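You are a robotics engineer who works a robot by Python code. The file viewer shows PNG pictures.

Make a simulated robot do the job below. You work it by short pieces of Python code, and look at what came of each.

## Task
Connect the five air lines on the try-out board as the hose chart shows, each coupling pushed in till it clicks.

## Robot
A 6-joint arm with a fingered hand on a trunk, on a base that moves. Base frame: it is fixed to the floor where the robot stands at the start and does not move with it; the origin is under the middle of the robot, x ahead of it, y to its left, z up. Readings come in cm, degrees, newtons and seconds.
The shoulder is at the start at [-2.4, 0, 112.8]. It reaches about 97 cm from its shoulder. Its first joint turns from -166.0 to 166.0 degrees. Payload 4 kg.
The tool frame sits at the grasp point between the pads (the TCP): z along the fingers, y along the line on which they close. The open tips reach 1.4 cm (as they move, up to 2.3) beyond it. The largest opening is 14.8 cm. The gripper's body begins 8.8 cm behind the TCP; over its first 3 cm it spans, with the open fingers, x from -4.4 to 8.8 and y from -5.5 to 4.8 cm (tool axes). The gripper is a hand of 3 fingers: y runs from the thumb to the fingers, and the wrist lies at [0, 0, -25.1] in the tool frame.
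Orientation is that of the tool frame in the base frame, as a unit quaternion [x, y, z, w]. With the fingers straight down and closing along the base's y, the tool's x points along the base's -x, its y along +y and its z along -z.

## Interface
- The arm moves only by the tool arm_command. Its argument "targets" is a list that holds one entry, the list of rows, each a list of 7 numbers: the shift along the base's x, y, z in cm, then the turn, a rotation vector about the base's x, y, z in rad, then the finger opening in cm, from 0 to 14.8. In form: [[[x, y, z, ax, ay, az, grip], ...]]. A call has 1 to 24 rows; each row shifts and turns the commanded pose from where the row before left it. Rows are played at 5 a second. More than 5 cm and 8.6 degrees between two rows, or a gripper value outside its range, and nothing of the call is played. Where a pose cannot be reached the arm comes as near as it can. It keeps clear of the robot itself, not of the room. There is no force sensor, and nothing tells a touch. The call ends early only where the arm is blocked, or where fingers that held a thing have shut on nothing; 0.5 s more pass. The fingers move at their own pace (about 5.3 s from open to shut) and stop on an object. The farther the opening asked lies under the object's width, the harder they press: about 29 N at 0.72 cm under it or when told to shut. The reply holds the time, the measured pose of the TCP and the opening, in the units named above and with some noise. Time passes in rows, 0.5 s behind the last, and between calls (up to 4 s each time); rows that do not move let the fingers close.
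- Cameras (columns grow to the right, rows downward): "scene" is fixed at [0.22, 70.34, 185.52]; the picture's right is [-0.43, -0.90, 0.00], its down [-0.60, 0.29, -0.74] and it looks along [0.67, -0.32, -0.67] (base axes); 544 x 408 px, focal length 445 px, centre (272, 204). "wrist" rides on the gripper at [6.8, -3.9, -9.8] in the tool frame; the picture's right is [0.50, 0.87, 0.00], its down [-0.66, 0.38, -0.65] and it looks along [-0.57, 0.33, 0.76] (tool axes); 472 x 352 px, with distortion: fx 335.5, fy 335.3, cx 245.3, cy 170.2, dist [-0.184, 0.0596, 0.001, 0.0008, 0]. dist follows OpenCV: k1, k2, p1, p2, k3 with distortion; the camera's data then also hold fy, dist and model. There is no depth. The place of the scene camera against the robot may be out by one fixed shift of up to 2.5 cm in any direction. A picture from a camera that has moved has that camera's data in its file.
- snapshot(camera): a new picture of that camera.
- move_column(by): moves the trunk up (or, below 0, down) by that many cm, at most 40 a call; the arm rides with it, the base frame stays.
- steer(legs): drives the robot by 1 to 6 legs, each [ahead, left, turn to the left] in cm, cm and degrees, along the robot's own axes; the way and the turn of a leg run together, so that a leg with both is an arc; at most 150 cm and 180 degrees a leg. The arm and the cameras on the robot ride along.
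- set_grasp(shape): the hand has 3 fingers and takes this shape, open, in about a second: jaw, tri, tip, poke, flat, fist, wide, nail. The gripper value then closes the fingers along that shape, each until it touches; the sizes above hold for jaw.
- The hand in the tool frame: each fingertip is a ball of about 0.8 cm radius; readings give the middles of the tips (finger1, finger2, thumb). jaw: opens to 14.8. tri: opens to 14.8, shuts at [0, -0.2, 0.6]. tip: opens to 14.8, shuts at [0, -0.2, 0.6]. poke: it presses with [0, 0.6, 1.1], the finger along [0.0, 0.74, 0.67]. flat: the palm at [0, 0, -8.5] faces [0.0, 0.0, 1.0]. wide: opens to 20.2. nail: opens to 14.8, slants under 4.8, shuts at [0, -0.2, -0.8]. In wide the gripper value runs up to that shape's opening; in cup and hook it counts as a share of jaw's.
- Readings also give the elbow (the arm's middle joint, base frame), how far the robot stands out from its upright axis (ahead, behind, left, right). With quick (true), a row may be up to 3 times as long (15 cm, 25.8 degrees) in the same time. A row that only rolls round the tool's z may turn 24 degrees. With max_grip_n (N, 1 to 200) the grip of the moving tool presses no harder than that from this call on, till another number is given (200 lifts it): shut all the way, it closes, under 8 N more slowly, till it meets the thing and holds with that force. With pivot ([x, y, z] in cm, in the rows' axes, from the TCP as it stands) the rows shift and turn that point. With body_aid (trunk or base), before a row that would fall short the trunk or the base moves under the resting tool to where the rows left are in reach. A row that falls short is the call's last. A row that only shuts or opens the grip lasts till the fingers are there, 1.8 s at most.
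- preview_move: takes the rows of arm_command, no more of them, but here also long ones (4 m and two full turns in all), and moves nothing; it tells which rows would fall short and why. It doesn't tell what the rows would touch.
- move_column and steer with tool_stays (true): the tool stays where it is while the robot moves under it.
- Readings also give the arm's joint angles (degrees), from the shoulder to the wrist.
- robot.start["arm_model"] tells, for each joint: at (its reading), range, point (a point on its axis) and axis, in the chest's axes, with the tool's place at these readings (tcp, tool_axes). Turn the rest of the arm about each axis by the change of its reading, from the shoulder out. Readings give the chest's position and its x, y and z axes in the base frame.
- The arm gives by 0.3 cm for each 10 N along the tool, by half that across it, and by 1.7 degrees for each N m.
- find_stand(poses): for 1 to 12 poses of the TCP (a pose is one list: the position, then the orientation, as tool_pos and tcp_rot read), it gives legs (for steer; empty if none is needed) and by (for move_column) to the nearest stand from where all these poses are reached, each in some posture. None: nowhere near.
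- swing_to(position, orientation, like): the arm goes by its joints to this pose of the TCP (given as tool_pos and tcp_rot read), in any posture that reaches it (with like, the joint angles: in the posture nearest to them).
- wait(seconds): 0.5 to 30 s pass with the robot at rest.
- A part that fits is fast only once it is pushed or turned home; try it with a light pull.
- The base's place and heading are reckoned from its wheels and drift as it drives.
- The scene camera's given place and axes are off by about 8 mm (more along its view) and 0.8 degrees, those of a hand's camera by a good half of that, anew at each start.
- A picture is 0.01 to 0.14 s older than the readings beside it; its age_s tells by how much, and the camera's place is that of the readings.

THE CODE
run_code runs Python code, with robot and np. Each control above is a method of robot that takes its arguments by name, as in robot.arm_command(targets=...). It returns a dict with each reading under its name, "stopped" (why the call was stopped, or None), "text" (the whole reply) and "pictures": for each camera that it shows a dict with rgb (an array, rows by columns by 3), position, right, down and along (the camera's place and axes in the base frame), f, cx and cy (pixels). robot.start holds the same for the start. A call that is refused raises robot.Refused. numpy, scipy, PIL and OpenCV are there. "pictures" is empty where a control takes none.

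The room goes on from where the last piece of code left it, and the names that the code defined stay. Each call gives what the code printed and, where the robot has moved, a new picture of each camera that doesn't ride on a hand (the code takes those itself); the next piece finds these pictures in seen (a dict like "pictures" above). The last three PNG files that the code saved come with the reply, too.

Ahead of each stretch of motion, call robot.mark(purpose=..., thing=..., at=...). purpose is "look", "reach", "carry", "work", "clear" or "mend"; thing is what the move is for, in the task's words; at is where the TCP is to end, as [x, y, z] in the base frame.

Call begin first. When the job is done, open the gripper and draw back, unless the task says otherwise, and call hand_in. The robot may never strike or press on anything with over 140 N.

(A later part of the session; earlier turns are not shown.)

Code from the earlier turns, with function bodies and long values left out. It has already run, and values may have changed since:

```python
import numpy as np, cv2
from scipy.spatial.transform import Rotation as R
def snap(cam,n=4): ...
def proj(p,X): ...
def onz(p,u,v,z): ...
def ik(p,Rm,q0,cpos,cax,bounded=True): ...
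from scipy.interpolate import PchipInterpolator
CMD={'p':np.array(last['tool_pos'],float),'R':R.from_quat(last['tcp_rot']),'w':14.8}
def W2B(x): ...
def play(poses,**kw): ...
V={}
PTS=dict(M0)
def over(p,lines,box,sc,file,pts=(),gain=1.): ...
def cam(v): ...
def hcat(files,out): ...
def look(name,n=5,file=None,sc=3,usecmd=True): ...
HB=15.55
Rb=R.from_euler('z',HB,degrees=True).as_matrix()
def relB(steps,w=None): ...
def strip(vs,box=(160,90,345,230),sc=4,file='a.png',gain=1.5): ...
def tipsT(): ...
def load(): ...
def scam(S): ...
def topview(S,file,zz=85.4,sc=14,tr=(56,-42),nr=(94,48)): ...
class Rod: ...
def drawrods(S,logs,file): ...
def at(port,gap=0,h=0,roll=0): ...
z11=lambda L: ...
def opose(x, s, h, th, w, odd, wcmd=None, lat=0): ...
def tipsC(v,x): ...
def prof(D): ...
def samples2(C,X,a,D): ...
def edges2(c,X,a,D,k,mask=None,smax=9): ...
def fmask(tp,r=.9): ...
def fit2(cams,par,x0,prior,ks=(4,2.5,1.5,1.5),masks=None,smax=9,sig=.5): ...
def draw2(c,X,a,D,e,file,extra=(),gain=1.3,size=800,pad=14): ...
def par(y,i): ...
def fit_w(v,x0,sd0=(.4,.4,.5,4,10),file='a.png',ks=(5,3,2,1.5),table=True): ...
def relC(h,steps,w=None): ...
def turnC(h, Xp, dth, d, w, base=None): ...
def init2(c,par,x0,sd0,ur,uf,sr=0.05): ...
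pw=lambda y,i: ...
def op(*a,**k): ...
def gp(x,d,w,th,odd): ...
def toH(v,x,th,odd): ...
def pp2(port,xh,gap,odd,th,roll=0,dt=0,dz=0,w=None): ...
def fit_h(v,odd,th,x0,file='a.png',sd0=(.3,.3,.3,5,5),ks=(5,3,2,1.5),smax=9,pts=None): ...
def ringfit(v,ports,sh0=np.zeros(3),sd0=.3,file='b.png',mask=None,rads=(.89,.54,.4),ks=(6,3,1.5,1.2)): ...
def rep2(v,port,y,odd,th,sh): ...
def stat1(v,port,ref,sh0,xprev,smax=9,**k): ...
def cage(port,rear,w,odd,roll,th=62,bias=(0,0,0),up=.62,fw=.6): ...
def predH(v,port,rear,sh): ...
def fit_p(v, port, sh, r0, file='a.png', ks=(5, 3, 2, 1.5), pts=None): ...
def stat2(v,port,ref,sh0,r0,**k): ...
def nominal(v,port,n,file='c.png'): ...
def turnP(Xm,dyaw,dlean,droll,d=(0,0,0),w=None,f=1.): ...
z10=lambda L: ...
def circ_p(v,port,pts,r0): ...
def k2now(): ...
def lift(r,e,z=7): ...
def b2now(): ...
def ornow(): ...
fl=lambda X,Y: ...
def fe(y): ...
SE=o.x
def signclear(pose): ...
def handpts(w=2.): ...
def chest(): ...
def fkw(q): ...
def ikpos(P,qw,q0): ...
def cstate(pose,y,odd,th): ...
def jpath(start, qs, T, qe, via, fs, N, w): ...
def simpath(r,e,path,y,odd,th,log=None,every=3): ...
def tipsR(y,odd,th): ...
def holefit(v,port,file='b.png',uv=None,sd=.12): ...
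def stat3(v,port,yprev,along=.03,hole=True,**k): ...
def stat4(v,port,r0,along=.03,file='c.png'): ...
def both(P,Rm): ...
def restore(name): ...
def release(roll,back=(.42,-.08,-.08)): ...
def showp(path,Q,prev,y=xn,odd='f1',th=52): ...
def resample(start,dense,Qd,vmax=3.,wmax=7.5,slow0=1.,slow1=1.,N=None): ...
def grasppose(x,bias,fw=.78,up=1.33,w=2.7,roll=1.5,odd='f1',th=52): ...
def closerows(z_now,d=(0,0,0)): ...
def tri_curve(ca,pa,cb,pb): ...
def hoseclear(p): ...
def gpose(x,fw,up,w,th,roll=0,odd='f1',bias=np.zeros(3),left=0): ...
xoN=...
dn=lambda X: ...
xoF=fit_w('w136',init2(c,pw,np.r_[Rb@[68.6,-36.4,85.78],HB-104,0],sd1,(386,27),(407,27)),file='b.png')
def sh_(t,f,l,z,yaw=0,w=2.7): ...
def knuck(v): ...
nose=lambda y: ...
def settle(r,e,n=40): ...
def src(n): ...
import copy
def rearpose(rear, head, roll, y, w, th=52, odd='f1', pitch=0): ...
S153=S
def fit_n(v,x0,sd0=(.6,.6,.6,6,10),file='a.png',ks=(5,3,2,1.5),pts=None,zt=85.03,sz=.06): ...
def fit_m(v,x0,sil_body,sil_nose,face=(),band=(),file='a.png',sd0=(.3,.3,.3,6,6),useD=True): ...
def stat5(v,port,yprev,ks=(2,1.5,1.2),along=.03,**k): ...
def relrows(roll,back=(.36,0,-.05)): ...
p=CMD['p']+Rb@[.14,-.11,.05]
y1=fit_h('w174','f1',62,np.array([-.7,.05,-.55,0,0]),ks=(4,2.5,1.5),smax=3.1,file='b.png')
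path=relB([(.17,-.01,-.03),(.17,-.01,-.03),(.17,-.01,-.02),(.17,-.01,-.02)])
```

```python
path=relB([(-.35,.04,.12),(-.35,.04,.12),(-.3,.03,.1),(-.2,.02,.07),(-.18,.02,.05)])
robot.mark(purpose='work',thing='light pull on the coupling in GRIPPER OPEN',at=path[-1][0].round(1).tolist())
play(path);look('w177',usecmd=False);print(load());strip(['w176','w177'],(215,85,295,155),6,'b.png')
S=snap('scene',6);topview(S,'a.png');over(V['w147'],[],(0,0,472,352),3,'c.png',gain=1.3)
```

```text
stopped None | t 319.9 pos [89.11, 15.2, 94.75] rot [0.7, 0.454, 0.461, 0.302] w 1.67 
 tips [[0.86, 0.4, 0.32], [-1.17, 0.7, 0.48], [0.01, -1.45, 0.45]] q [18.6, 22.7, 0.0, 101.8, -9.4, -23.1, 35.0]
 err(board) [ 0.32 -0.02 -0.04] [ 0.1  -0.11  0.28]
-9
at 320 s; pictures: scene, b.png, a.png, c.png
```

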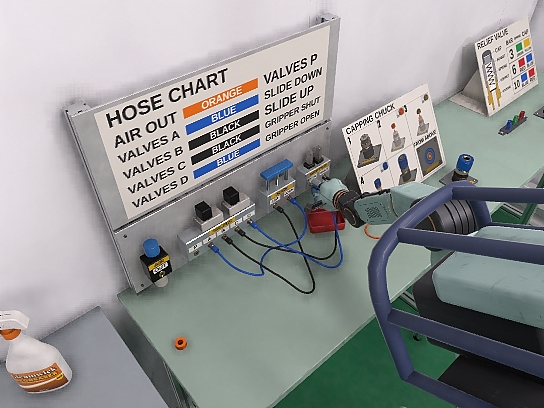

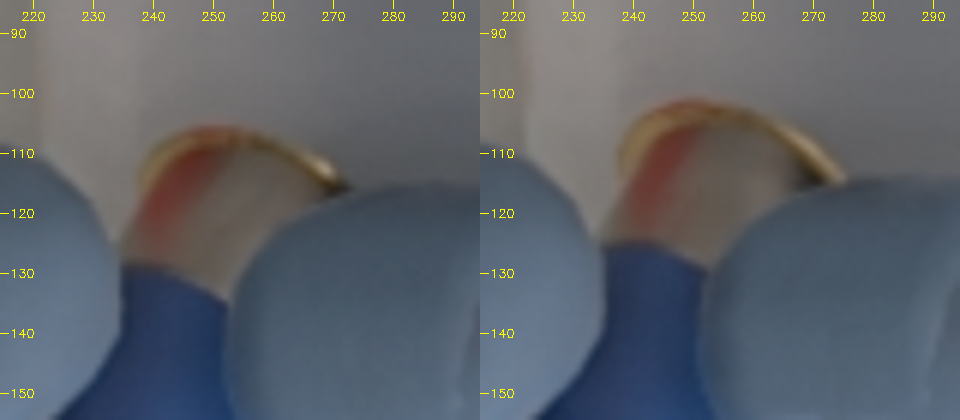

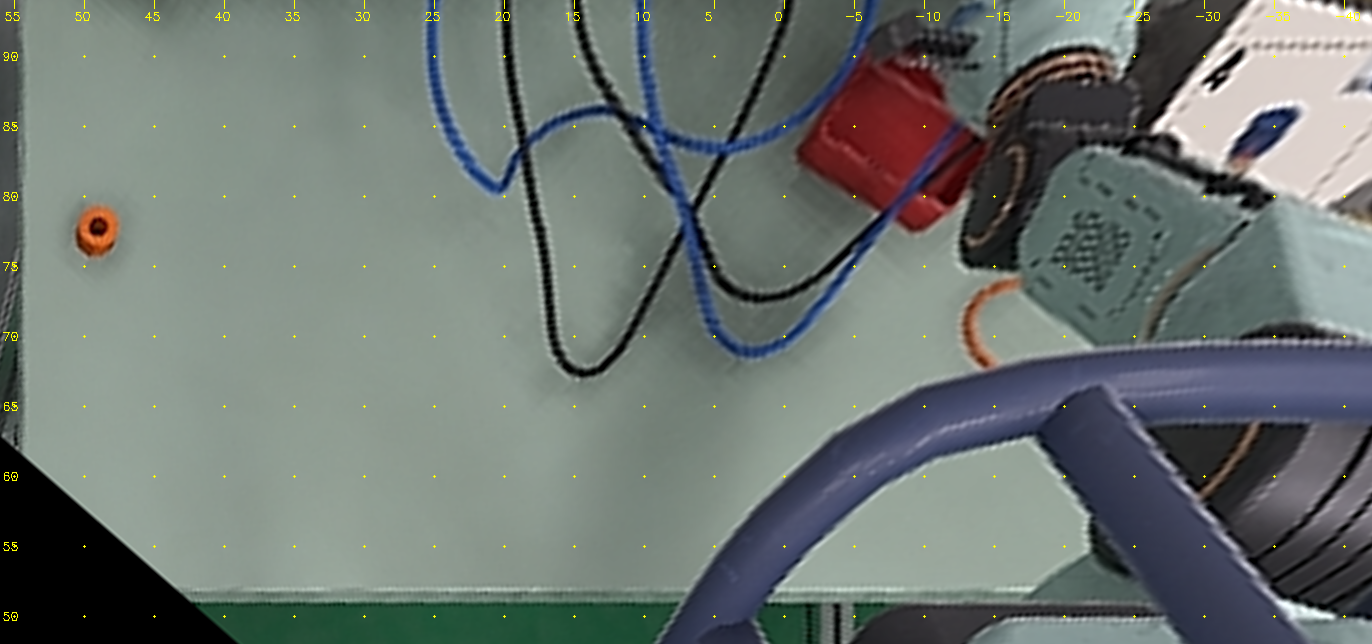

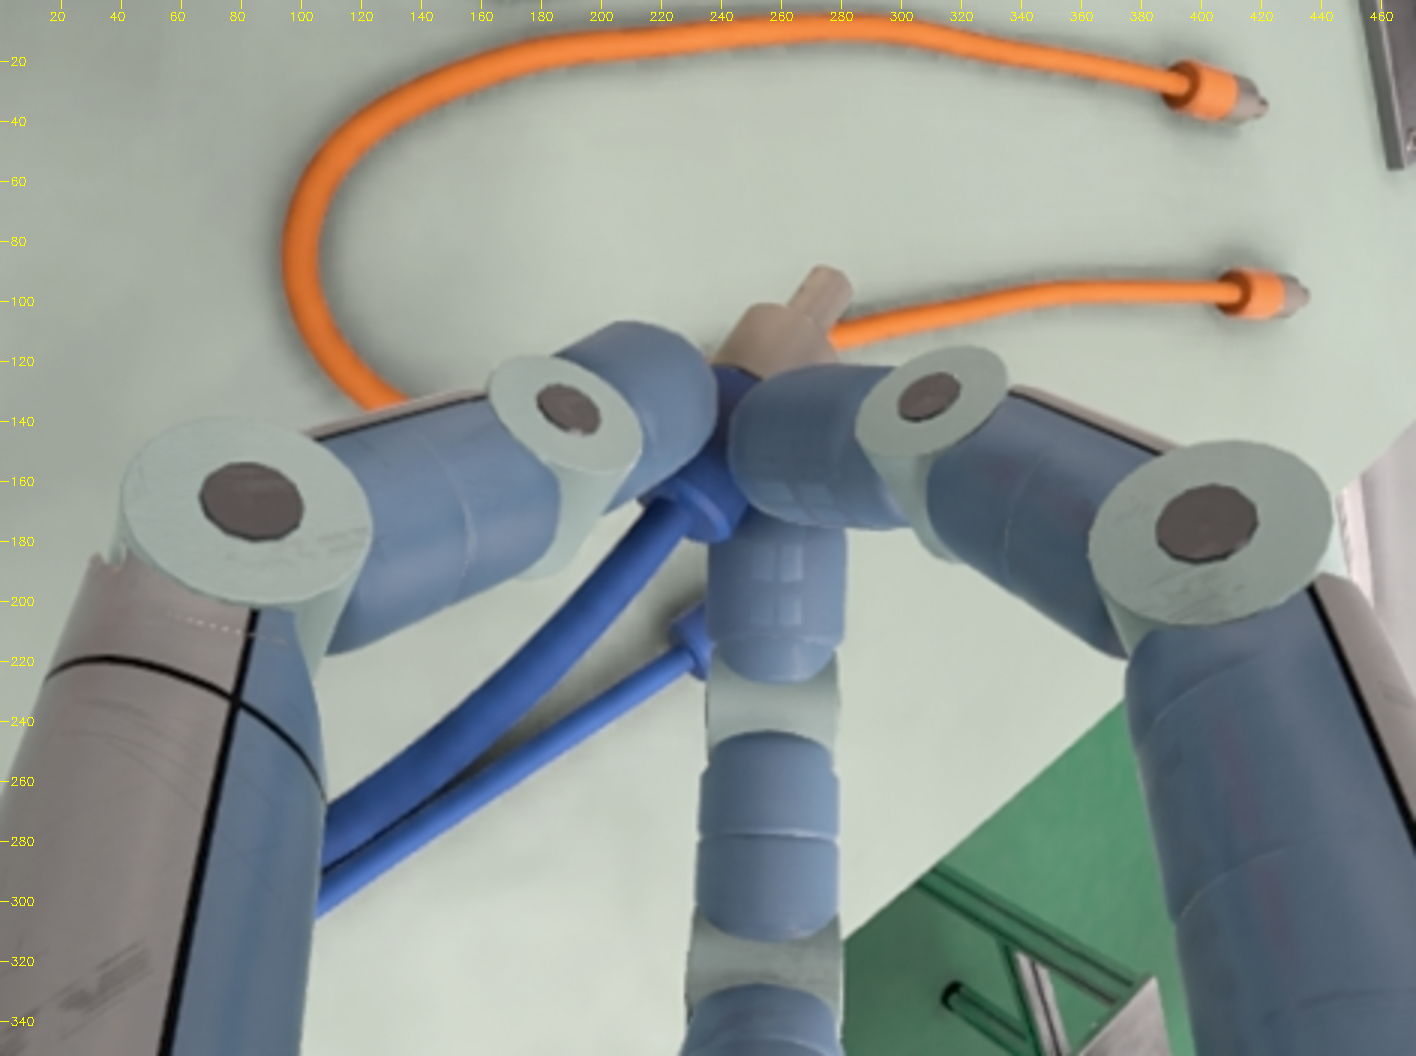

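```python
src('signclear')
c=cam('w147');fits=[]
for nm,x0_,ur,uf in (('F',xoF,(394,28),(413,33)),('N',xoN,(411,97),(428,98))):
    x0=init2(c,pw,x0_,np.array([3,3,.02,5,.5]),ur,uf)
    y,sd,ee,rms=fit2([c],pw,x0,lambda y:(y-x0)/(.8,.8,.03,4,.5),(3,2,1.5),[fmask(V['w147'].get('tips',tipsT()))]);print(nm,W2B(y[:3]),y[3]-HB,sd,rms);draw2(c,*pw(y,0),ee[0],nm+'.bmp',pad=15,size=500);fits.append(y)
hcat(['F.bmp','N.bmp'],'a.png');xoF,xoN=fits
HOr=np.array([W2B(onz(c,*uv,85.32)) for uv in ((370,22),(340,16),(290,9),(240,11),(190,16),(150,26),(115,48),(100,85),(108,115),(128,134),(280,111),(320,103),(355,97),(385,97))]);print(HOr.round(1))
print('plate',[W2B(onz(c,*uv,85.1)).round(1) for uv in ((453,1),(462,55),(471,54))])
cpos,cax=chest()
for x_ in (xoF,xoN):
    for odd in ('f1','f2'):
        g=grasppose(x_,np.zeros(3),odd=odd);print(odd,both(g[0],g[1]),signclear((g[0],R.from_matrix(g[1]),2.7)))
```

```text
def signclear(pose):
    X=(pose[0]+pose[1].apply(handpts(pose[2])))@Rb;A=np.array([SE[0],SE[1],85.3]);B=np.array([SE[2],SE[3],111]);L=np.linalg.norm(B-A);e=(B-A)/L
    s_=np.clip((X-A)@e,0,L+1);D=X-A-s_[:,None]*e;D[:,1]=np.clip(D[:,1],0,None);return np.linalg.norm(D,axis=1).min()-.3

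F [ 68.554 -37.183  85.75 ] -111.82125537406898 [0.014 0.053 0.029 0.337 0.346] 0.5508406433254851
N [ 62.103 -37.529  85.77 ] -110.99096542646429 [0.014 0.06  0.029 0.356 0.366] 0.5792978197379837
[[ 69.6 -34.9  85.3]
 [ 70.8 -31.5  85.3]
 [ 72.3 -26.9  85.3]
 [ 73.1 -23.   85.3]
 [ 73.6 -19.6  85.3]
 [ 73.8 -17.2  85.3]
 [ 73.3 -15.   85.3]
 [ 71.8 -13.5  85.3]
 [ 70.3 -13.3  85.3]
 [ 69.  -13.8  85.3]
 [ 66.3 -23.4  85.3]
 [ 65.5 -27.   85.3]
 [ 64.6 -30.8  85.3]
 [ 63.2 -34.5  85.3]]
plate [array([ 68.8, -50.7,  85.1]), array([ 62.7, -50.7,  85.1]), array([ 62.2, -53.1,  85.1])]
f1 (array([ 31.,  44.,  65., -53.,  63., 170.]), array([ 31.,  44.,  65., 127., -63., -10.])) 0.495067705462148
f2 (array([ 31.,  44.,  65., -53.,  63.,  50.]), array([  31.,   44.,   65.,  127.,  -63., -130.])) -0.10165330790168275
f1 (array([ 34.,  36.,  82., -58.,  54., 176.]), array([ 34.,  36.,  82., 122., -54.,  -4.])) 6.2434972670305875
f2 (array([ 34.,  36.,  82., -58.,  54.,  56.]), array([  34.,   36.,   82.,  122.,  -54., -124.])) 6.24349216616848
at 320 s; pictures: scene, a.png
```

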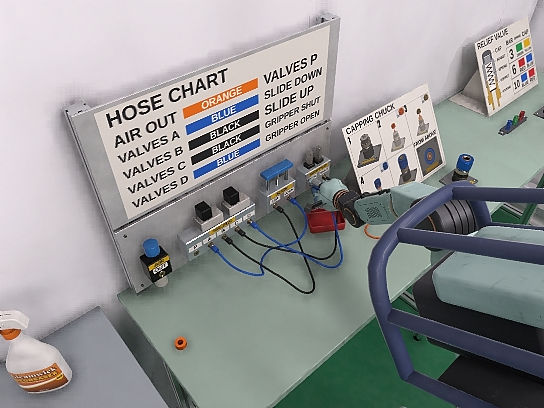

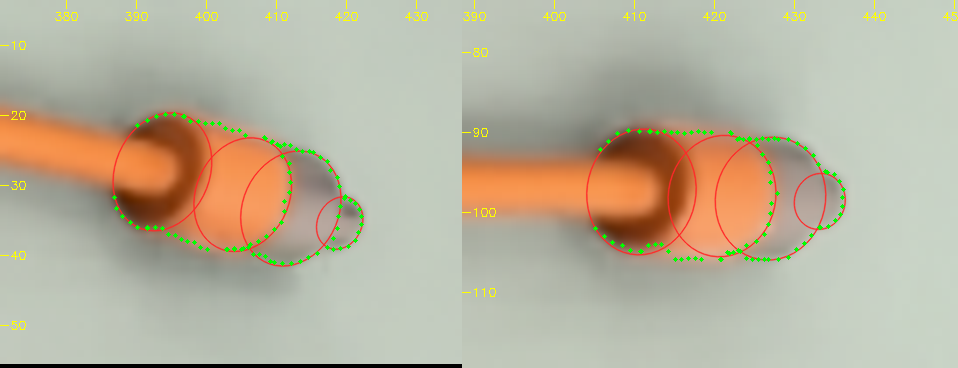

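```python
print(SE)
def signclear2(pose):
    H=handpts(pose[2]);X=(pose[0]+pose[1].apply(H))@Rb;A=np.array([SE[0],SE[1],85.3]);B=np.array([SE[2],SE[3],111]);L=np.linalg.norm(B-A);e=(B-A)/L
    s_=np.clip((X-A)@e,0,L+1);D=X-A-s_[:,None]*e;D[:,1]=np.clip(D[:,1],0,None);d=np.linalg.norm(D,axis=1)-.3;n1=23*24
    o=[]
    for nm,sl in (('palm',slice(0,11*24)),('wrist',slice(11*24,n1)),('fing',slice(n1,-6)),('cam',slice(-6,None))):
        i=d[sl].argmin();o.append((nm,d[sl][i].round(1).item(),X[sl][i].round(1).tolist()))
    return o
for dy in (0,4,8):
    x_=xoF+[0,0,0,dy,0];g=grasppose(x_,np.zeros(3),roll=2.5);print(dy,signclear2((g[0],R.from_matrix(g[1]),2.7)))
# draw the model on the present scene picture
cs=scam(S);P_,Q_=V['w177']['P'],V['w177']['Q'];U_=proj(cs,P_+Q_.apply(handpts(1.8)))
edge=proj(cs,np.array([[SE[0],SE[1],85.3],[SE[2],SE[3],111],[SE[2],-61,111],[SE[0],-61,85.3]])@Rb.T)
over(dict(cs,rgb=S['rgb']),[edge],(290,70,470,260),7,'a.png',U_[::3],1.1)
cs=scam(S153);P_,Q_=V['w153']['P'],V['w153']['Q'];H_=handpts(1.4);U_=proj(cs,P_+Q_.apply(np.vstack([H_[:-6:5],H_[-6:]])))
over(dict(cs,rgb=S153['rgb']),[edge],(205,225,365,335),9,'b.png',U_,1.1)
for k in ('w133','w139','w145'):print(k,signclear2((V[k]['P'],V[k]['Q'],2.7)))
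```

```text
[ 75.055 -18.41   89.968 -18.628]
0 [('palm', 2.4, [74.6, -31.0, 89.8]), ('wrist', 2.0, [78.5, -22.7, 95.9]), ('fing', 0.5, [75.3, -35.1, 87.4]), ('cam', 2.0, [79.0, -35.2, 96.7])]
4 [('palm', 2.7, [74.6, -31.4, 90.6]), ('wrist', 2.9, [78.1, -23.0, 97.0]), ('fing', 0.7, [75.1, -34.6, 87.4]), ('cam', 2.1, [78.8, -34.5, 96.7])]
8 [('palm', 3.1, [74.2, -31.0, 90.6]), ('wrist', 3.8, [77.1, -22.4, 97.0]), ('fing', 0.9, [74.9, -34.2, 87.4]), ('cam', 2.3, [78.6, -33.8, 96.7])]
w133 [('palm', 4.0, [74.1, -17.3, 91.9]), ('wrist', 9.8, [76.5, -11.0, 101.1]), ('fing', 1.2, [74.6, -19.5, 87.6]), ('cam', 2.6, [78.5, -19.3, 96.9])]
w139 [('palm', 3.6, [74.4, -17.6, 91.8]), ('wrist', 9.7, [76.3, -11.2, 101.0]), ('fing', 0.8, [75.0, -19.8, 87.5]), ('cam', 2.1, [78.9, -19.3, 96.7])]
w145 [('palm', 3.8, [73.9, -17.4, 91.3]), ('wrist', 10.3, [75.5, -10.6, 100.3]), ('fing', 0.9, [74.7, -19.7, 87.1]), ('cam', 2.3, [78.4, -18.8, 96.3])]
at 320 s; pictures: a.png, b.png
```

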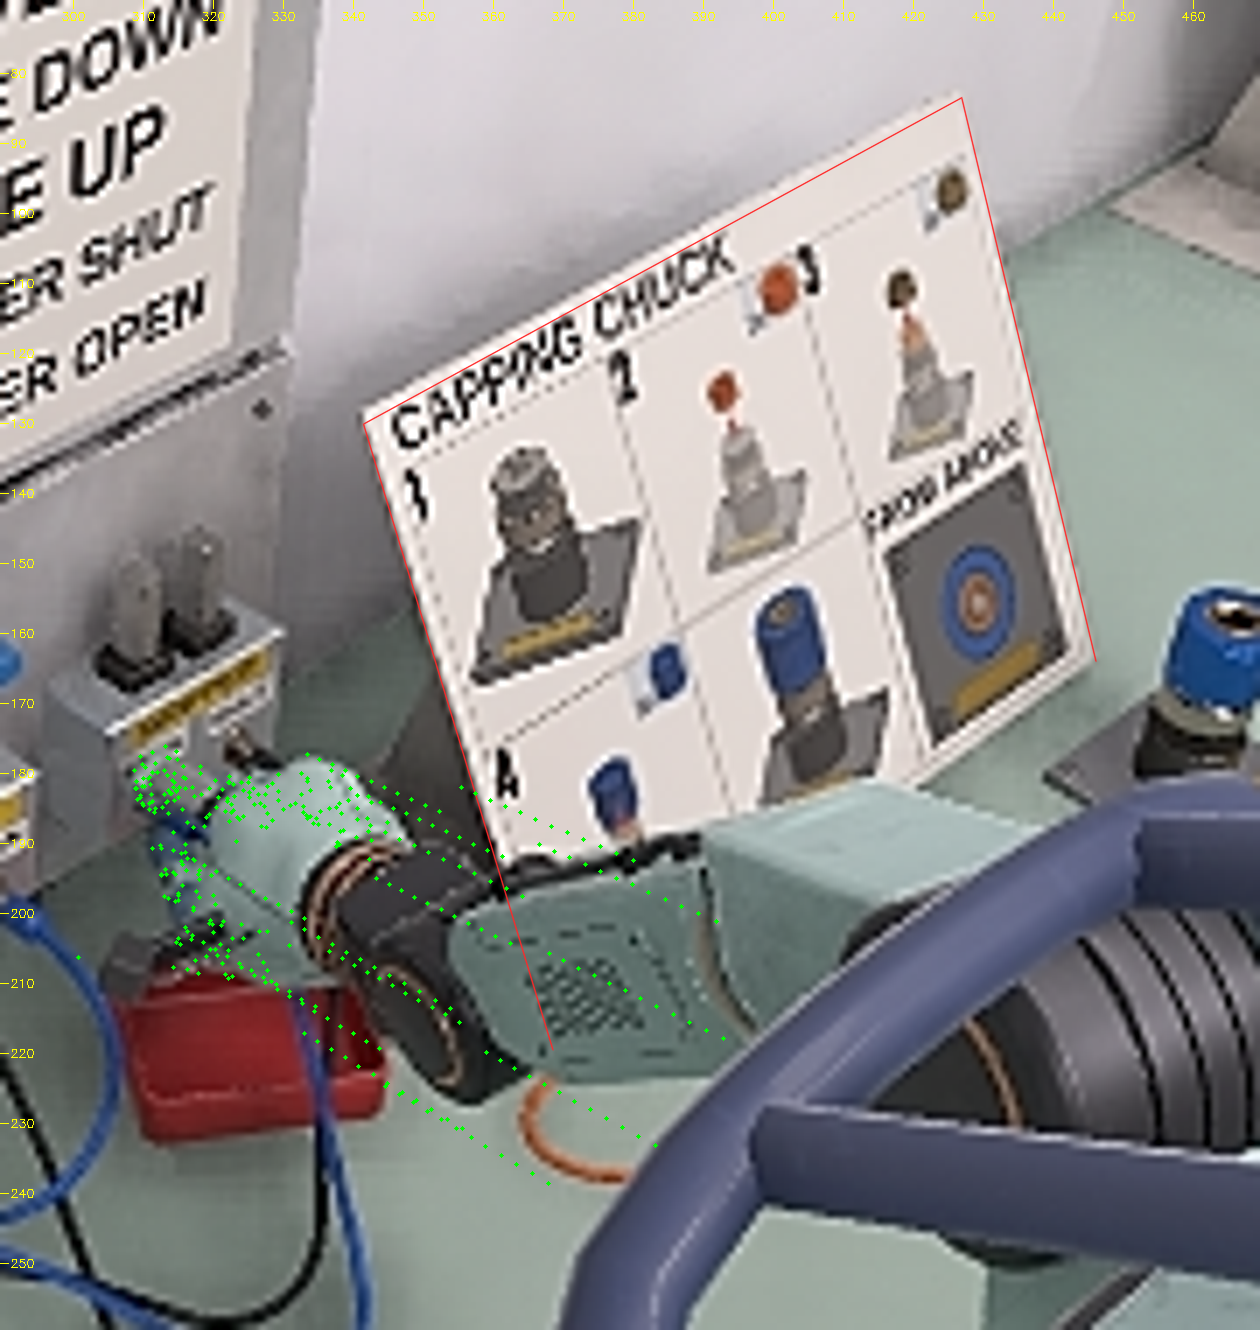

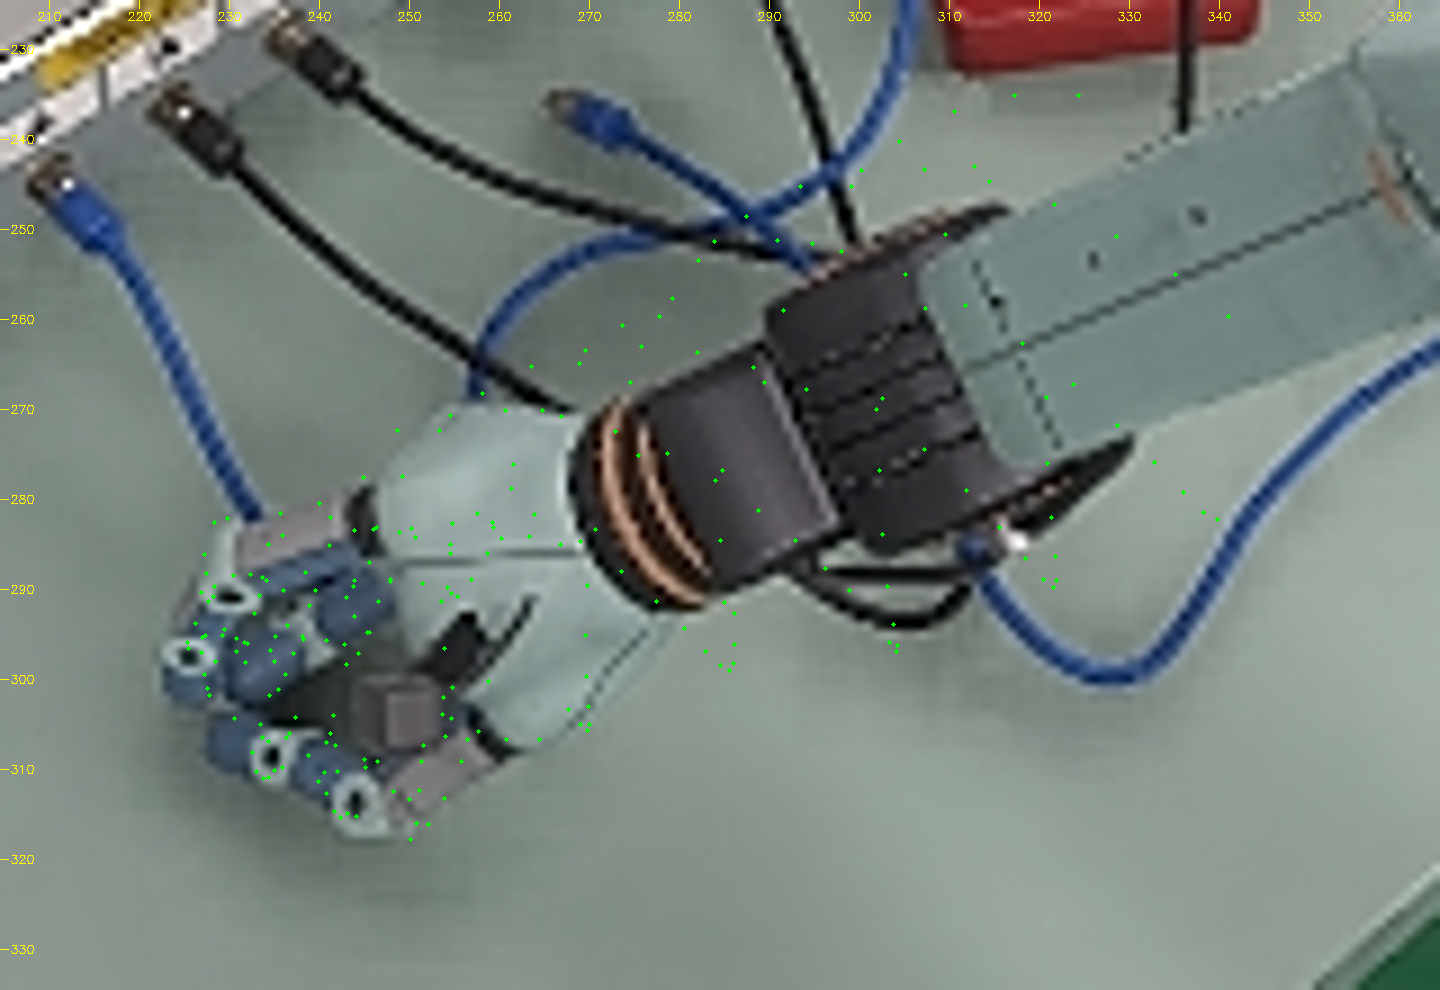

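```python
print({k:W2B(PTS[k]).round(2) for k in ('OUT','P','A')})
cpos,cax=chest();yF=np.array([-.74,.05,-1.1,0,0.])
for roll in (-15,0,15,30):
    t_=pp2('OUT',yF,1.4,'f1',52,roll);g=cage('OUT',[-3.5,0,0],2.9,'f1',roll,62);print(roll,both(t_[0],t_[1]),both(g[0],g[1].as_matrix()))
g=grasppose(xoF,np.zeros(3));st=(g[0]+[0,0,.6],R.from_matrix(g[1]),1.4);qs=both(st[0],g[1])[1]
def orplan(st,qs,via,fs,roll=10,vmax=3.5):
    t_=pp2('OUT',yF,1.6,'f1',52,roll);T=(t_[0],R.from_matrix(t_[1]),1.4);qe=both(T[0],t_[1])[1]
    dense,Qd=jpath(st,qs,T,qe,via,fs,120,1.4);return resample(st,dense,Qd,vmax,7.,1.2,.6)
path,Q=orplan(st,qs,[(68,-36.5,92),(69,-24,98),(71,0,100),(73,28,99.5),(78,42,97.5),(85,43.8,95.8)],[(.08,.02),(.25,.2),(.48,.5),(.7,.8),(.85,.95),(.95,1.)])
showp(path,Q,st,yF,'f1',52)
ro=Rod([68.55,-37.18,.75],-106,+1);r=copy.deepcopy(ro);lg=[r.pts()[0]];simpath(r,0,path,yF,'f1',52,lg,4);drawrods(S,lg,'a.png')
```

```text
{'OUT': array([92.18, 43.83, 94.21]), 'P': array([92.17, 33.33, 94.21]), 'A': array([92.17, 28.82, 94.21])}
-15 (array([-38.,  32.,  77., -74.,  45., 136.]), array([-38.,  32.,  77., 106., -45., -44.])) (array([-37.,  34.,  81., -94.,  43., 155.]), array([-37.,  34.,  81.,  86., -43., -25.]))
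0 (array([-35.,  28.,  83., -74.,  32., 148.]), array([-35.,  28.,  83., 106., -32., -32.])) (array([ -35.,   31.,   86., -101.,   34.,  174.]), array([-35.,  31.,  86.,  79., -34.,  -6.]))
15 (array([-31.,  25.,  89., -83.,  19., 168.]), array([-31.,  25.,  89.,  97., -19., -12.])) (array([ -32.,   28.,   90., -116.,   26., -160.]), array([-32.,  28.,  90.,  64., -26.,  20.]))
30 (array([ -27.,   23.,   94., -132.,    9., -134.]), array([-27.,  23.,  94.,  48.,  -9.,  46.])) (array([ -29.,   27.,   94., -141.,   23., -123.]), array([-29.,  27.,  94.,  39., -23.,  57.]))
[ 68.5 -37.1  88.1] [-111.    0.    2.] [ 31.  42.  66. 127. -63. -11.] sign 2.1 zmin 87.5 step 1.5 0.7
[ 68.4 -36.2  90.2] [-110.    1.    3.] [ 30.  39.  69. 127. -62. -11.] sign 3.4 zmin 89.6 step 2.3 1.2
[ 68.4 -34.1  92.7] [-108.    1.    3.] [ 29.  34.  74. 126. -61. -11.] sign 4.7 zmin 92.1 step 3.3 2.9
[ 68.6 -31.1  94.4] [-103.    1.    2.] [ 27.  29.  80. 125. -59. -12.] sign 5.6 zmin 93.8 step 3.4 4.2
[ 68.8 -27.9  95.7] [-99.   0.   2.] [ 24.  24.  86. 123. -58. -12.] sign 6.2 zmin 95.1 step 3.4 4.7
[ 69.  -24.6  96.6] [-94.  -0.   1.] [ 21.  20.  91. 122. -56. -13.] sign 6.8 zmin 96.1 step 3.4 5.0
[ 69.2 -21.2  97.2] [-89.  -1.   1.] [ 18.  16.  96. 121. -54. -13.] sign 7.4 zmin 96.7 step 3.4 5.2
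[ 69.4 -17.8  97.7] [-83.  -1.   0.] [ 15.  12. 100. 120. -52. -13.] sign 8.9 zmin 97.2 step 3.4 5.3
[ 69.6 -14.4  98.1] [-78.  -2.   0.] [ 12.   9. 104. 119. -50. -14.] sign 9.7 zmin 97.6 step 3.4 5.4
[ 69.9 -11.   98.4] [-73.  -2.   0.] [  9.   6. 107. 118. -49. -14.] sign 11.2 zmin 97.9 step 3.4 5.5
[70.1 -7.6 98.7] [-67.  -3.   1.] [  5.   3. 111. 117. -47. -15.] sign 13.2 zmin 98.1 step 3.4 5.5
[70.3 -4.2 98.9] [-62.  -3.   1.] [  2.   1. 113. 116. -45. -15.] sign 15.4 zmin 98.3 step 3.4 5.6
[70.5 -0.8 98.9] [-56.  -4.   2.] [ -2.  -1. 115. 114. -44. -15.] sign 18.0 zmin 98.4 step 3.4 5.6
[70.7  2.6 99. ] [-50.  -4.   2.] [ -5.  -2. 117. 113. -42. -16.] sign 20.8 zmin 98.4 step 3.4 5.5
[70.8  6.  98.9] [-45.  -4.   3.] [ -9.  -4. 119. 112. -41. -16.] sign 23.9 zmin 98.3 step 3.4 5.4
[71.   9.4 98.9] [-40.  -5.   3.] [-12.  -4. 120. 111. -39. -16.] sign 27.1 zmin 98.3 step 3.4 5.3
[71.1 12.7 98.9] [-34.  -5.   4.] [-16.  -5. 120. 111. -38. -17.] sign 30.3 zmin 98.2 step 3.4 5.2
[71.3 16.1 98.8] [-29.  -5.   4.] [-19.  -5. 121. 110. -36. -17.] sign 33.6 zmin 98.2 step 3.4 5.1
[71.4 19.5 98.7] [-24.  -5.   5.] [-22.  -4. 121. 109. -35. -17.] sign 36.7 zmin 98.1 step 3.4 5.0
[71.7 22.9 98.7] [-20.  -5.   6.] [-25.  -4. 120. 108. -33. -18.] sign 39.9 zmin 98.0 step 3.4 4.8
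[72.  26.2 98.6] [-15.  -5.   6.] [-28.  -2. 119. 107. -32. -18.] sign 42.6 zmin 97.9 step 3.4 4.6
[72.4 29.6 98.4] [-11.  -5.   7.] [-30.  -1. 117. 106. -30. -18.] sign 45.2 zmin 97.7 step 3.4 4.3
[73.1 32.9 98.1] [-7. -5.  7.] [-33.   2. 115. 105. -29. -19.] sign 47.8 zmin 97.4 step 3.4 3.9
[73.9 36.2 97.8] [-3. -4.  8.] [-34.   5. 112. 104. -28. -19.] sign 50.4 zmin 97.0 step 3.4 3.5
[75.1 39.3 97.2] [-0. -4.  8.] [-36.   8. 109. 103. -27. -19.] sign 53.0 zmin 96.5 step 3.4 3.1
[77.  42.  96.5] [ 2. -3.  9.] [-36.  12. 104. 102. -25. -20.] sign 55.1 zmin 95.8 step 3.4 2.4
[80.1 43.3 95.7] [ 2. -2.  9.] [-35.  17.  99. 102. -24. -20.] sign 56.0 zmin 95.0 step 3.4 1.2
[82.7 43.9 95.1] [ 2. -1.  9.] [-34.  21.  94. 101. -23. -20.] sign 55.9 zmin 94.3 step 2.8 1.1
[84.5 44.  94.7] [ 2. -1. 10.] [-33.  23.  91. 101. -23. -20.] sign 55.7 zmin 93.9 step 1.8 0.9
[85.6 44.  94.4] [ 1. -0. 10.] [-33.  24.  89. 101. -23. -20.] sign 55.5 zmin 93.6 step 1.2 0.7
[86.3 43.8 94.2] [-0. -0. 10.] [-32.  25.  88. 101. -23. -20.] sign 55.4 zmin 93.5 step 0.7 1.0
3 [ 69. -31.   9.] [-103.    1.    2.] F [ 0.46  0.08 -0.43] M [ 0.2 -2.7 -1. ] | far [ 63. -33.   1.] -105
7 [ 69. -18.  13.] [-83.  -1.   0.] F [ 0.55  0.1  -0.37] M [ 0.5 -3.5 -1.4] | far [ 65. -23.   1.] -89
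11 [70. -4. 14.] [-62.  -3.   1.] F [ 0.57  0.09 -0.35] M [ 0.5 -3.9 -0.4] | far [ 65. -13.   1.] -74
15 [71.  9. 14.] [-40.  -5.   3.] F [ 0.39 -0.07 -0.51] M [ 0.5 -4.2  2.5] | far [64. -8.  1.] -63
19 [72. 23. 14.] [-20.  -5.   6.] F [ 0.17 -0.36 -0.66] M [ 0.3 -4.2  4.4] | far [63. -4.  1.] -65
23 [74. 36. 13.] [-3. -4.  8.] F [ 0.03 -0.41 -0.65] M [ 0.1 -3.6  3.7] | far [64.  6.  1.] -70
27 [83. 44. 10.] [ 2. -1.  9.] F [-0.15 -0.39 -0.6 ] M [-0.2 -2.6  2.6] | far [65. 13.  1.] -83
30 [86. 44.  9.] [-0. -0. 10.] F [-0.2  -0.38 -0.57] M [-0.2 -2.2  2.4] | far [66. 14.  1.] -88
at 320 s; pictures: a.png
```

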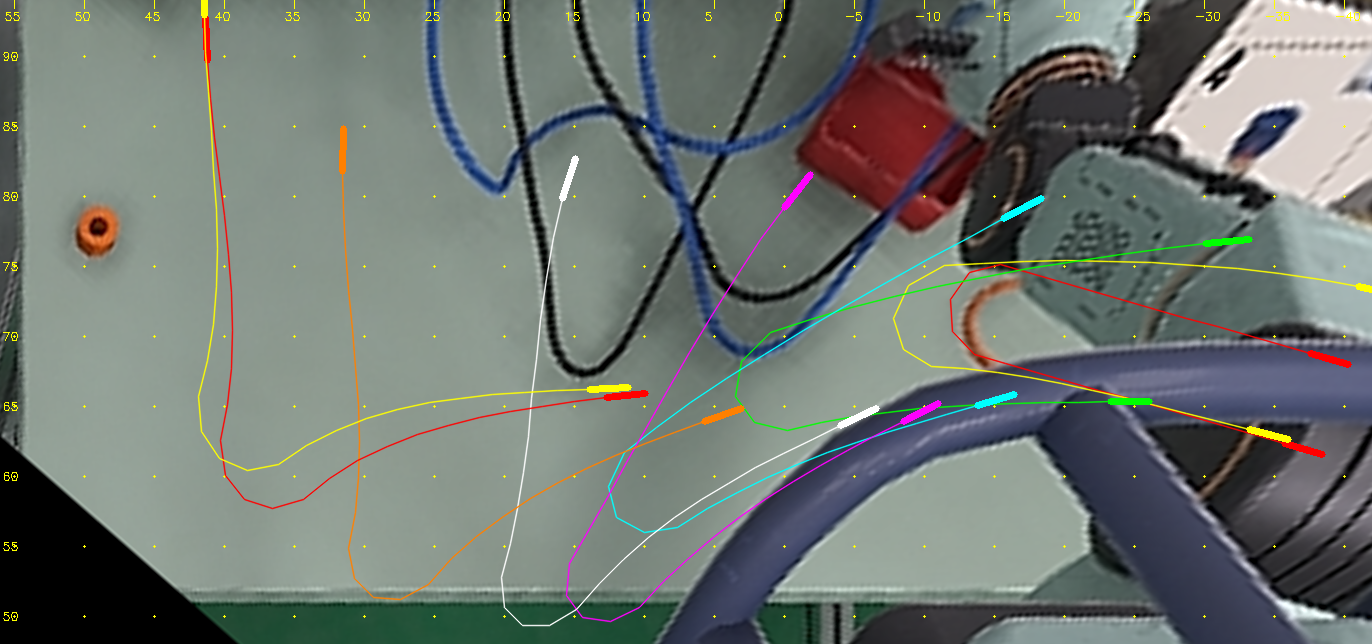

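```python
import time
for (n_,t_) in ((64,-25),(62,0),(62,25),(66,42)):
    for hd,roll in ((-90,30),(-90,60),(-60,30),(-60,60),(-30,30),(-30,50)):
        p=rearpose((n_,t_,96),hd,roll,yF,1.4);print((n_,t_),hd,roll,both(p[0],p[1])[1],'wrist',W2B(p[0]+p[1]@[0,0,-25]).round(0))
t0=time.time()
r=copy.deepcopy(ro);lg=[r.pts()[0]]
r.carry(0,[(68,-36,5,-104,5),(65,-28,10,-88,25),(63,-12,10,-78,35),(63,10,10,-72,35),(65,28,10,-62,35),(72,40,10,-35,30),(80,43.5,10,-10,20),at('OUT',1.5,0,15),at('OUT',-1,0,15)],lg);drawrods(S,lg,'a.png');print(time.time()-t0)
```

```text
(64, -25) -90 30 [ 29.   6. 120.  82. -29.  44.] wrist [ 56.  -6. 110.]
(64, -25) -90 60 [ 33.   8. 132.  30. -43. 116.] wrist [ 50.  -6. 104.]
(64, -25) -60 30 [ 45.   4. 125. -30. -19. 129.] wrist [ 47. -13. 110.]
(64, -25) -60 60 [ 53.  12. 131. -38. -51. 153.] wrist [ 42. -16. 104.]
(64, -25) -30 30 [ 59.  13. 116. -83. -47. 154.] wrist [ 43. -23. 110.]
(64, -25) -30 50 [ 63.  20. 114. -80. -63. 163.] wrist [ 41. -26. 107.]
(62, 0) -90 30 [-12.  -2. 130. 104. -62.  49.] wrist [ 54.  19. 110.]
(62, 0) -90 60 [-13.  -0. 144.  78. -67.  99.] wrist [ 48.  19. 104.]
(62, 0) -60 30 [  1. -14. 145.  68. -34.  55.] wrist [ 45.  12. 110.]
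(62, 0) -60 60 [ 10.  -9. 157.  19. -52. 121.] wrist [ 40.   9. 104.]
(62, 0) -30 30 [ 28. -15. 148. -45. -28. 132.] wrist [ 41.   2. 110.]
(62, 0) -30 50 [ 38.  -8. 150. -52. -52. 146.] wrist [ 39.  -1. 107.]
(62, 25) -90 30 [-45.  15. 109. 122. -88.  56.] wrist [ 54.  44. 110.]
(62, 25) -90 60 [-50.  17. 120. 107. -91.  94.] wrist [ 48.  44. 104.]
(62, 25) -60 30 [-47.   2. 129. 103. -69.  51.] wrist [ 45.  37. 110.]
(62, 25) -60 60 [-48.   4. 142.  80. -75.  97.] wrist [ 40.  34. 104.]
(62, 25) -30 30 [-37. -11. 144.  74. -44.  50.] wrist [ 41.  27. 110.]
(62, 25) -30 50 [-31. -11. 153.  42. -47.  91.] wrist [ 39.  24. 107.]
(66, 42) -90 30 [ -54.   38.   71.  125. -103.   48.] wrist [ 58.  61. 110.]
(66, 42) -90 60 [ -58.   37.   84.  111. -102.   81.] wrist [ 52.  61. 104.]
(66, 42) -60 30 [-57.  23.  98. 111. -80.  44.] wrist [ 49.  54. 110.]
(66, 42) -60 60 [-59.  23. 112.  91. -81.  85.] wrist [ 44.  51. 104.]
(66, 42) -30 30 [-54.  10. 119.  89. -56.  42.] wrist [ 45.  44. 110.]
(66, 42) -30 50 [-52.   9. 129.  67. -56.  77.] wrist [ 43.  41. 107.]
[  68.  -36.    5. -104.    5.] F [ 0.25  0.02 -0.48] M roll,pitch,yaw [-0.1 -1.7 -0.7] max [0.1 1.7 0.7] | far [ 62. -35.   1.] -107
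[ 65. -28.  10. -88.  25.] F [ 0.48 -0.09 -0.36] M roll,pitch,yaw [ 0.2 -2.8 -1.8] max [0.2 2.8 1.9] | far [ 63. -31.   1.] -98
[ 63. -12.  10. -78.  35.] F [ 0.54 -0.12 -0.32] M roll,pitch,yaw [ 0.1 -2.7 -1.3] max [0.2 2.8 1.9] | far [ 64. -15.   1.] -81
[ 63.  10.  10. -72.  35.] F [ 0.47 -0.09 -0.4 ] M roll,pitch,yaw [-0.3 -1.7  1.8] max [0.3 2.7 1.8] | far [60.  3.  1.] -62
[ 65.  28.  10. -62.  35.] F [ 0.41 -0.39 -0.36] M roll,pitch,yaw [-0.3  0.1  7. ] max [0.4 1.8 7. ] | far [59.  8.  1.] -58
[ 72.  40.  10. -35.  30.] F [ 0.15 -0.58 -0.35] M roll,pitch,yaw [-0.4 -0.4  5.8] max [0.4 0.4 7.3] | far [59. 14.  1.] -72
[ 80.   43.5  10.  -10.   20. ] F [-0.13 -0.48 -0.5 ] M roll,pitch,yaw [-0.3 -1.8  3.1] max [0.4 1.8 5.4] | far [60. 16.  1.] -87
[86.632 43.83   9.182  0.    15.   ] F [-0.24 -0.37 -0.55] M roll,pitch,yaw [-0.3 -2.1  1.7] max [0.3 2.2 3.1] | far [61. 17.  1.] -101
[89.132 43.83   9.182  0.    15.   ] F [-0.25 -0.38 -0.55] M roll,pitch,yaw [-0.3 -2.1  1.7] max [0.4 2.2 1.9] | far [61. 17.  1.] -106
1.5051085948944092
at 320 s; pictures: a.png
```

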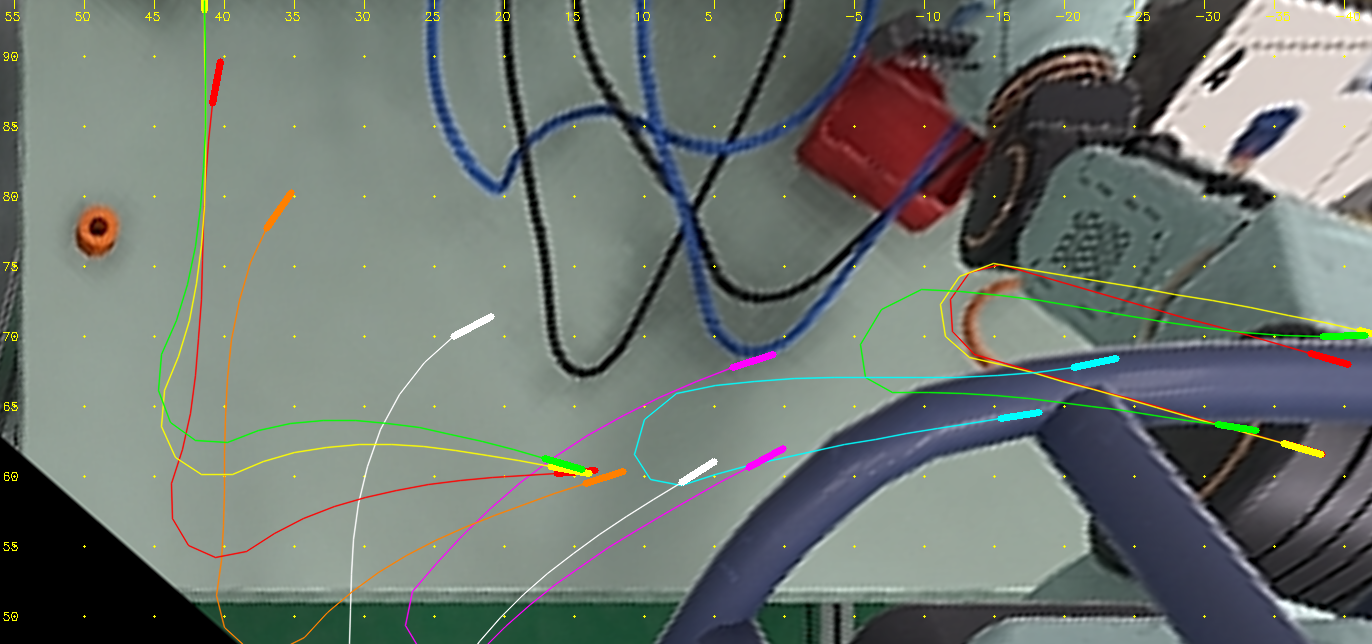

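```python
def dens(P,k=5):
    P=np.array(P,float);return np.vstack([np.linspace(a,b,k,endpoint=False) for a,b in zip(P[:-1],P[1:])]+[P[-1:]])
OBS=np.vstack([dens([(85,23.8,8.5),(80,21.5,6.5),(75,19,4),(70,16.9,1.2),(67.8,15.8,.4),(67.3,14.2,.3),(68.3,12.5,.5),(70,11.8,1),(74,10.5,2.7),(77.5,9.2,4.3)]),
 dens([(85,14.7,8.8),(78.7,11.9,6.8),(74.9,10,5.2),(71,8.2,3.5),(68,6,2),(67.4,3,1.6),(69.5,0,2.6),(73.8,-3,4.6),(77.2,-5.2,6.2),(81,-7.5,7.8)]),
 dens([(82.7,-.4,2),(77,-9.4,2),(84.5,-14,2)]),dens([(75.6,-18.4,1),(75.6,-45,1)],20),dens([(77,48,1),(75.6,49.3,1),(78.4,49.3,1)])])
TS=np.array([-37.18,-35.5,-28,-15,3,22,37,43.3,43.83])
def mk(par):
    W=np.zeros((9,5));W[:,1]=TS;W[0]=[68.55,TS[0],.75,-110,1.5];W[1]=[68,TS[1],5,-105,5];W[-1]=[86.3,43.83,9.18,0,par[-1]]
    W[2:8,[0,2,3,4]]=par[:24].reshape(6,4);W[6,1]=par[24];W[7,1]=par[25]
    d=np.maximum(np.linalg.norm(np.diff(W[:,:3],axis=0),axis=1),np.abs(np.diff(W[:,3:],axis=0)).max(1)/3);T=np.r_[0,np.cumsum(d)];return PchipInterpolator(T,W),T[-1]
def run(par,log=None,pr=False):
    f,L=mk(par);r=copy.deepcopy(ro);P0,Q0=r.end(0);h0=r.head(0);out=[]
    Cs=np.vstack([f(np.linspace(0,L,int(L/1.3))[1:]),[[87.5,43.83,9.18,0,par[-1]],[89.1,43.83,9.18,0,par[-1]],[89.1,43.83,9.18,0,par[-1]]]])
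    for i,c in enumerate(Cs):
        Rh=R.from_euler('ZX',c[3:],degrees=True);r.cl[0]=(c[:3],Rh*R.from_euler('z',-h0,degrees=True)*Q0);r.step();X=r.pts()[0];M=Rh.inv().apply(r.F[0][1])
        out.append([*M,X[:,0].min(),np.linalg.norm(X[:,None]-OBS[None],axis=2).min() if i>8 else 9,X[-2,0],X[:,1].max()])
        if log is not None and (i%10==9 or i==len(Cs)-1):
            log.append(X)
            if pr: print(c.round(0),np.round(out[-1],1))
    out=np.array(out);N=r.pts()[0][-4:];cl=np.linalg.norm(N[:,None]-OBS[None],axis=2).min()
    q=np.array([31.,44,65,127,-63,-10]);pen=0;jl=0
    for c in f(np.linspace(0,L,14))[1:]:
        p=rearpose(c[:3]+[0,0,85.03],c[3],c[4],yF,1.4);q2,e=ik(p[0],p[1],q,cpos,cax);jl+=np.abs(q2-q)[3:].sum();q=q2;pen+=max(0,q[4]+18)**2*.02+max(0,q[2]-130)**2*.02+e*5
    m=np.sqrt((out[:,1]/3.)**2+(out[:,2]/6.)**2).max()
    cost=30*max(0,m-.85)**2+.5*max(0,51.5-out[:,3].min())**2+1.5*max(0,2.2-out[:,4].min())**2+.8*max(0,6.5-cl)**2+pen+L*.02+jl*.003+max(0,out[:,6].max()-50)**2
    if pr: print('m',m,'overhang n',out[:,3].min(),'obs',out[:,4].min(),'N',r.end(1)[0],r.head(1),'clear',cl,'pen',pen,'L',L,'jl',jl,'cost',cost)
    return cost
p0=np.r_[[65,9,-88,15, 65,9,-72,22, 68,10,-55,25, 70,10,-35,25, 72,9,-15,25, 79,9,-3,22],39,44.5,20].astype(float)
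t0=time.time();print(run(p0,[],True),time.time()-t0)
```

```text
[ 65. -28.   9. -88.  15.] [ 0.1 -2.7 -2.4 63.   4.6 63.4 -5. ]
[ 65. -15.   9. -72.  22.] [-0.  -2.6 -1.6 58.2  4.  63.4  8.3]
[ 67.  -2.  10. -60.  25.] [-0.1 -2.2  0.7 50.   7.4 61.8 15.9]
[ 69.  11.  10. -46.  25.] [-0.2 -1.5  3.8 46.   6.  61.1 18.4]
[ 70.  25.  10. -32.  25.] [-0.3 -0.8  6.3 46.5  7.4 61.  26. ]
[ 72.  38.   9. -16.  25.] [-0.4 -0.6  5.5 47.8  5.4 61.4 38.4]
[82. 44.  9. -1. 21.] [-0.4 -1.3  4.2 56.9  5.4 62.1 44.4]
[89. 44.  9.  0. 20.] [-0.4 -1.6  2.8 62.9  3.2 64.1 43.8]
m 1.0886805088800138 overhang n 45.66527621557456 obs 0.8760805095965497 N [64.138 13.884  0.711] -100.63919912227371 clear 3.204540715111761 pen 2.17170879424916 L 97.37906230328895 jl 261.7157842904313 cost 34.952675517322966
34.952675517322966 0.7171311378479004
at 320 s; pictures: none, as the robot has not moved
```

```python
rng=np.random.default_rng(1);sig=np.r_[np.tile([1.6,1.3,7,6],6),1.5,1.,4]
lo=np.r_[np.tile([56,6,-125,-10],6),28,40,-10];hi=np.r_[np.tile([84,20,40,50],6),47,49,30]
mean=np.r_[[65,10,-88,20, 64,11,-80,28, 65,12,-75,30, 68,12,-62,30, 72,11,-35,28, 79,10,-10,22],39,45,15].astype(float);best=(run(mean),mean.copy());s_=1.
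def es(T=50):
    global mean,best,s_
    t0=time.time()
    while time.time()-t0<T:
        E=rng.normal(size=(6,len(mean)));E=np.vstack([E,-E]);C=np.clip(mean+E*sig*s_,lo,hi);v=np.array([run(c_) for c_ in C]);o=v.argsort()
        if v[o[0]]<best[0]: best=(v[o[0]],C[o[0]].copy())
        mean=np.average(C[o[:4]],0,[.45,.28,.17,.1]);s_*=.96;print(v[o[:4]].round(1),end=' ')
es(50);lg=[];run(best[1],lg,True);drawrods(S,lg,'a.png');print(best[1].round(0))
```

```text
[22.9 23.7 26.  27. ] [20.4 21.5 22.3 22.4] [15.1 17.1 21.6 21.7] [18.9 19.2 20.6 22.3] [12.8 16.4 16.9 17.4] [ 69. -28.  10. -80.  20.] [ 0.1 -2.8 -1.5 63.1  4.4 63.5 -5. ]
[ 62. -17.  12. -72.  15.] [ 0.5 -3.2 -2.6 59.7  3.4 63.5  5.1]
[ 64.  -4.  12. -82.  20.] [ 0.1 -3.   0.5 53.5  7.9 62.1 15.9]
[ 68.   9.  11. -79.  25.] [ 0.  -2.1  4.1 49.7  8.  61.7 21.8]
[ 72.  22.  12. -48.  26.] [-0.1 -1.2  6.7 48.6  7.2 61.7 24.8]
[ 72.  37.  11. -48.  23.] [-0.1 -1.4  6.7 48.7  5.5 62.1 39.5]
[ 75.  44.   9. -30.  23.] [-0.3 -1.1  5.1 50.3  4.6 62.2 45.7]
[88. 44.  9.  0. 15.] [-0.3 -2.3  0.9 61.   5.4 62.6 47.2]
[89. 44.  9.  0. 15.] [-0.3 -2.3  1.  62.3  5.5 62.7 47.2]
m 1.2281664012693105 overhang n 48.53446551912836 obs 2.3477621069543497 N [62.723 19.44   0.704] -98.21444183133475 clear 5.500499102031613 pen 1.3445534397750297e-09 L 105.17918936589267 jl 390.14485961042357 cost 12.760712193614115
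[ 69.  10. -79.  20.  62.  12. -72.  15.  66.  11. -88.  24.  72.  12. -48.  26.  72.  11. -47.  22.  81.   8.  -7.  23.  42.  45.  15.]
at 320 s; pictures: a.png
```

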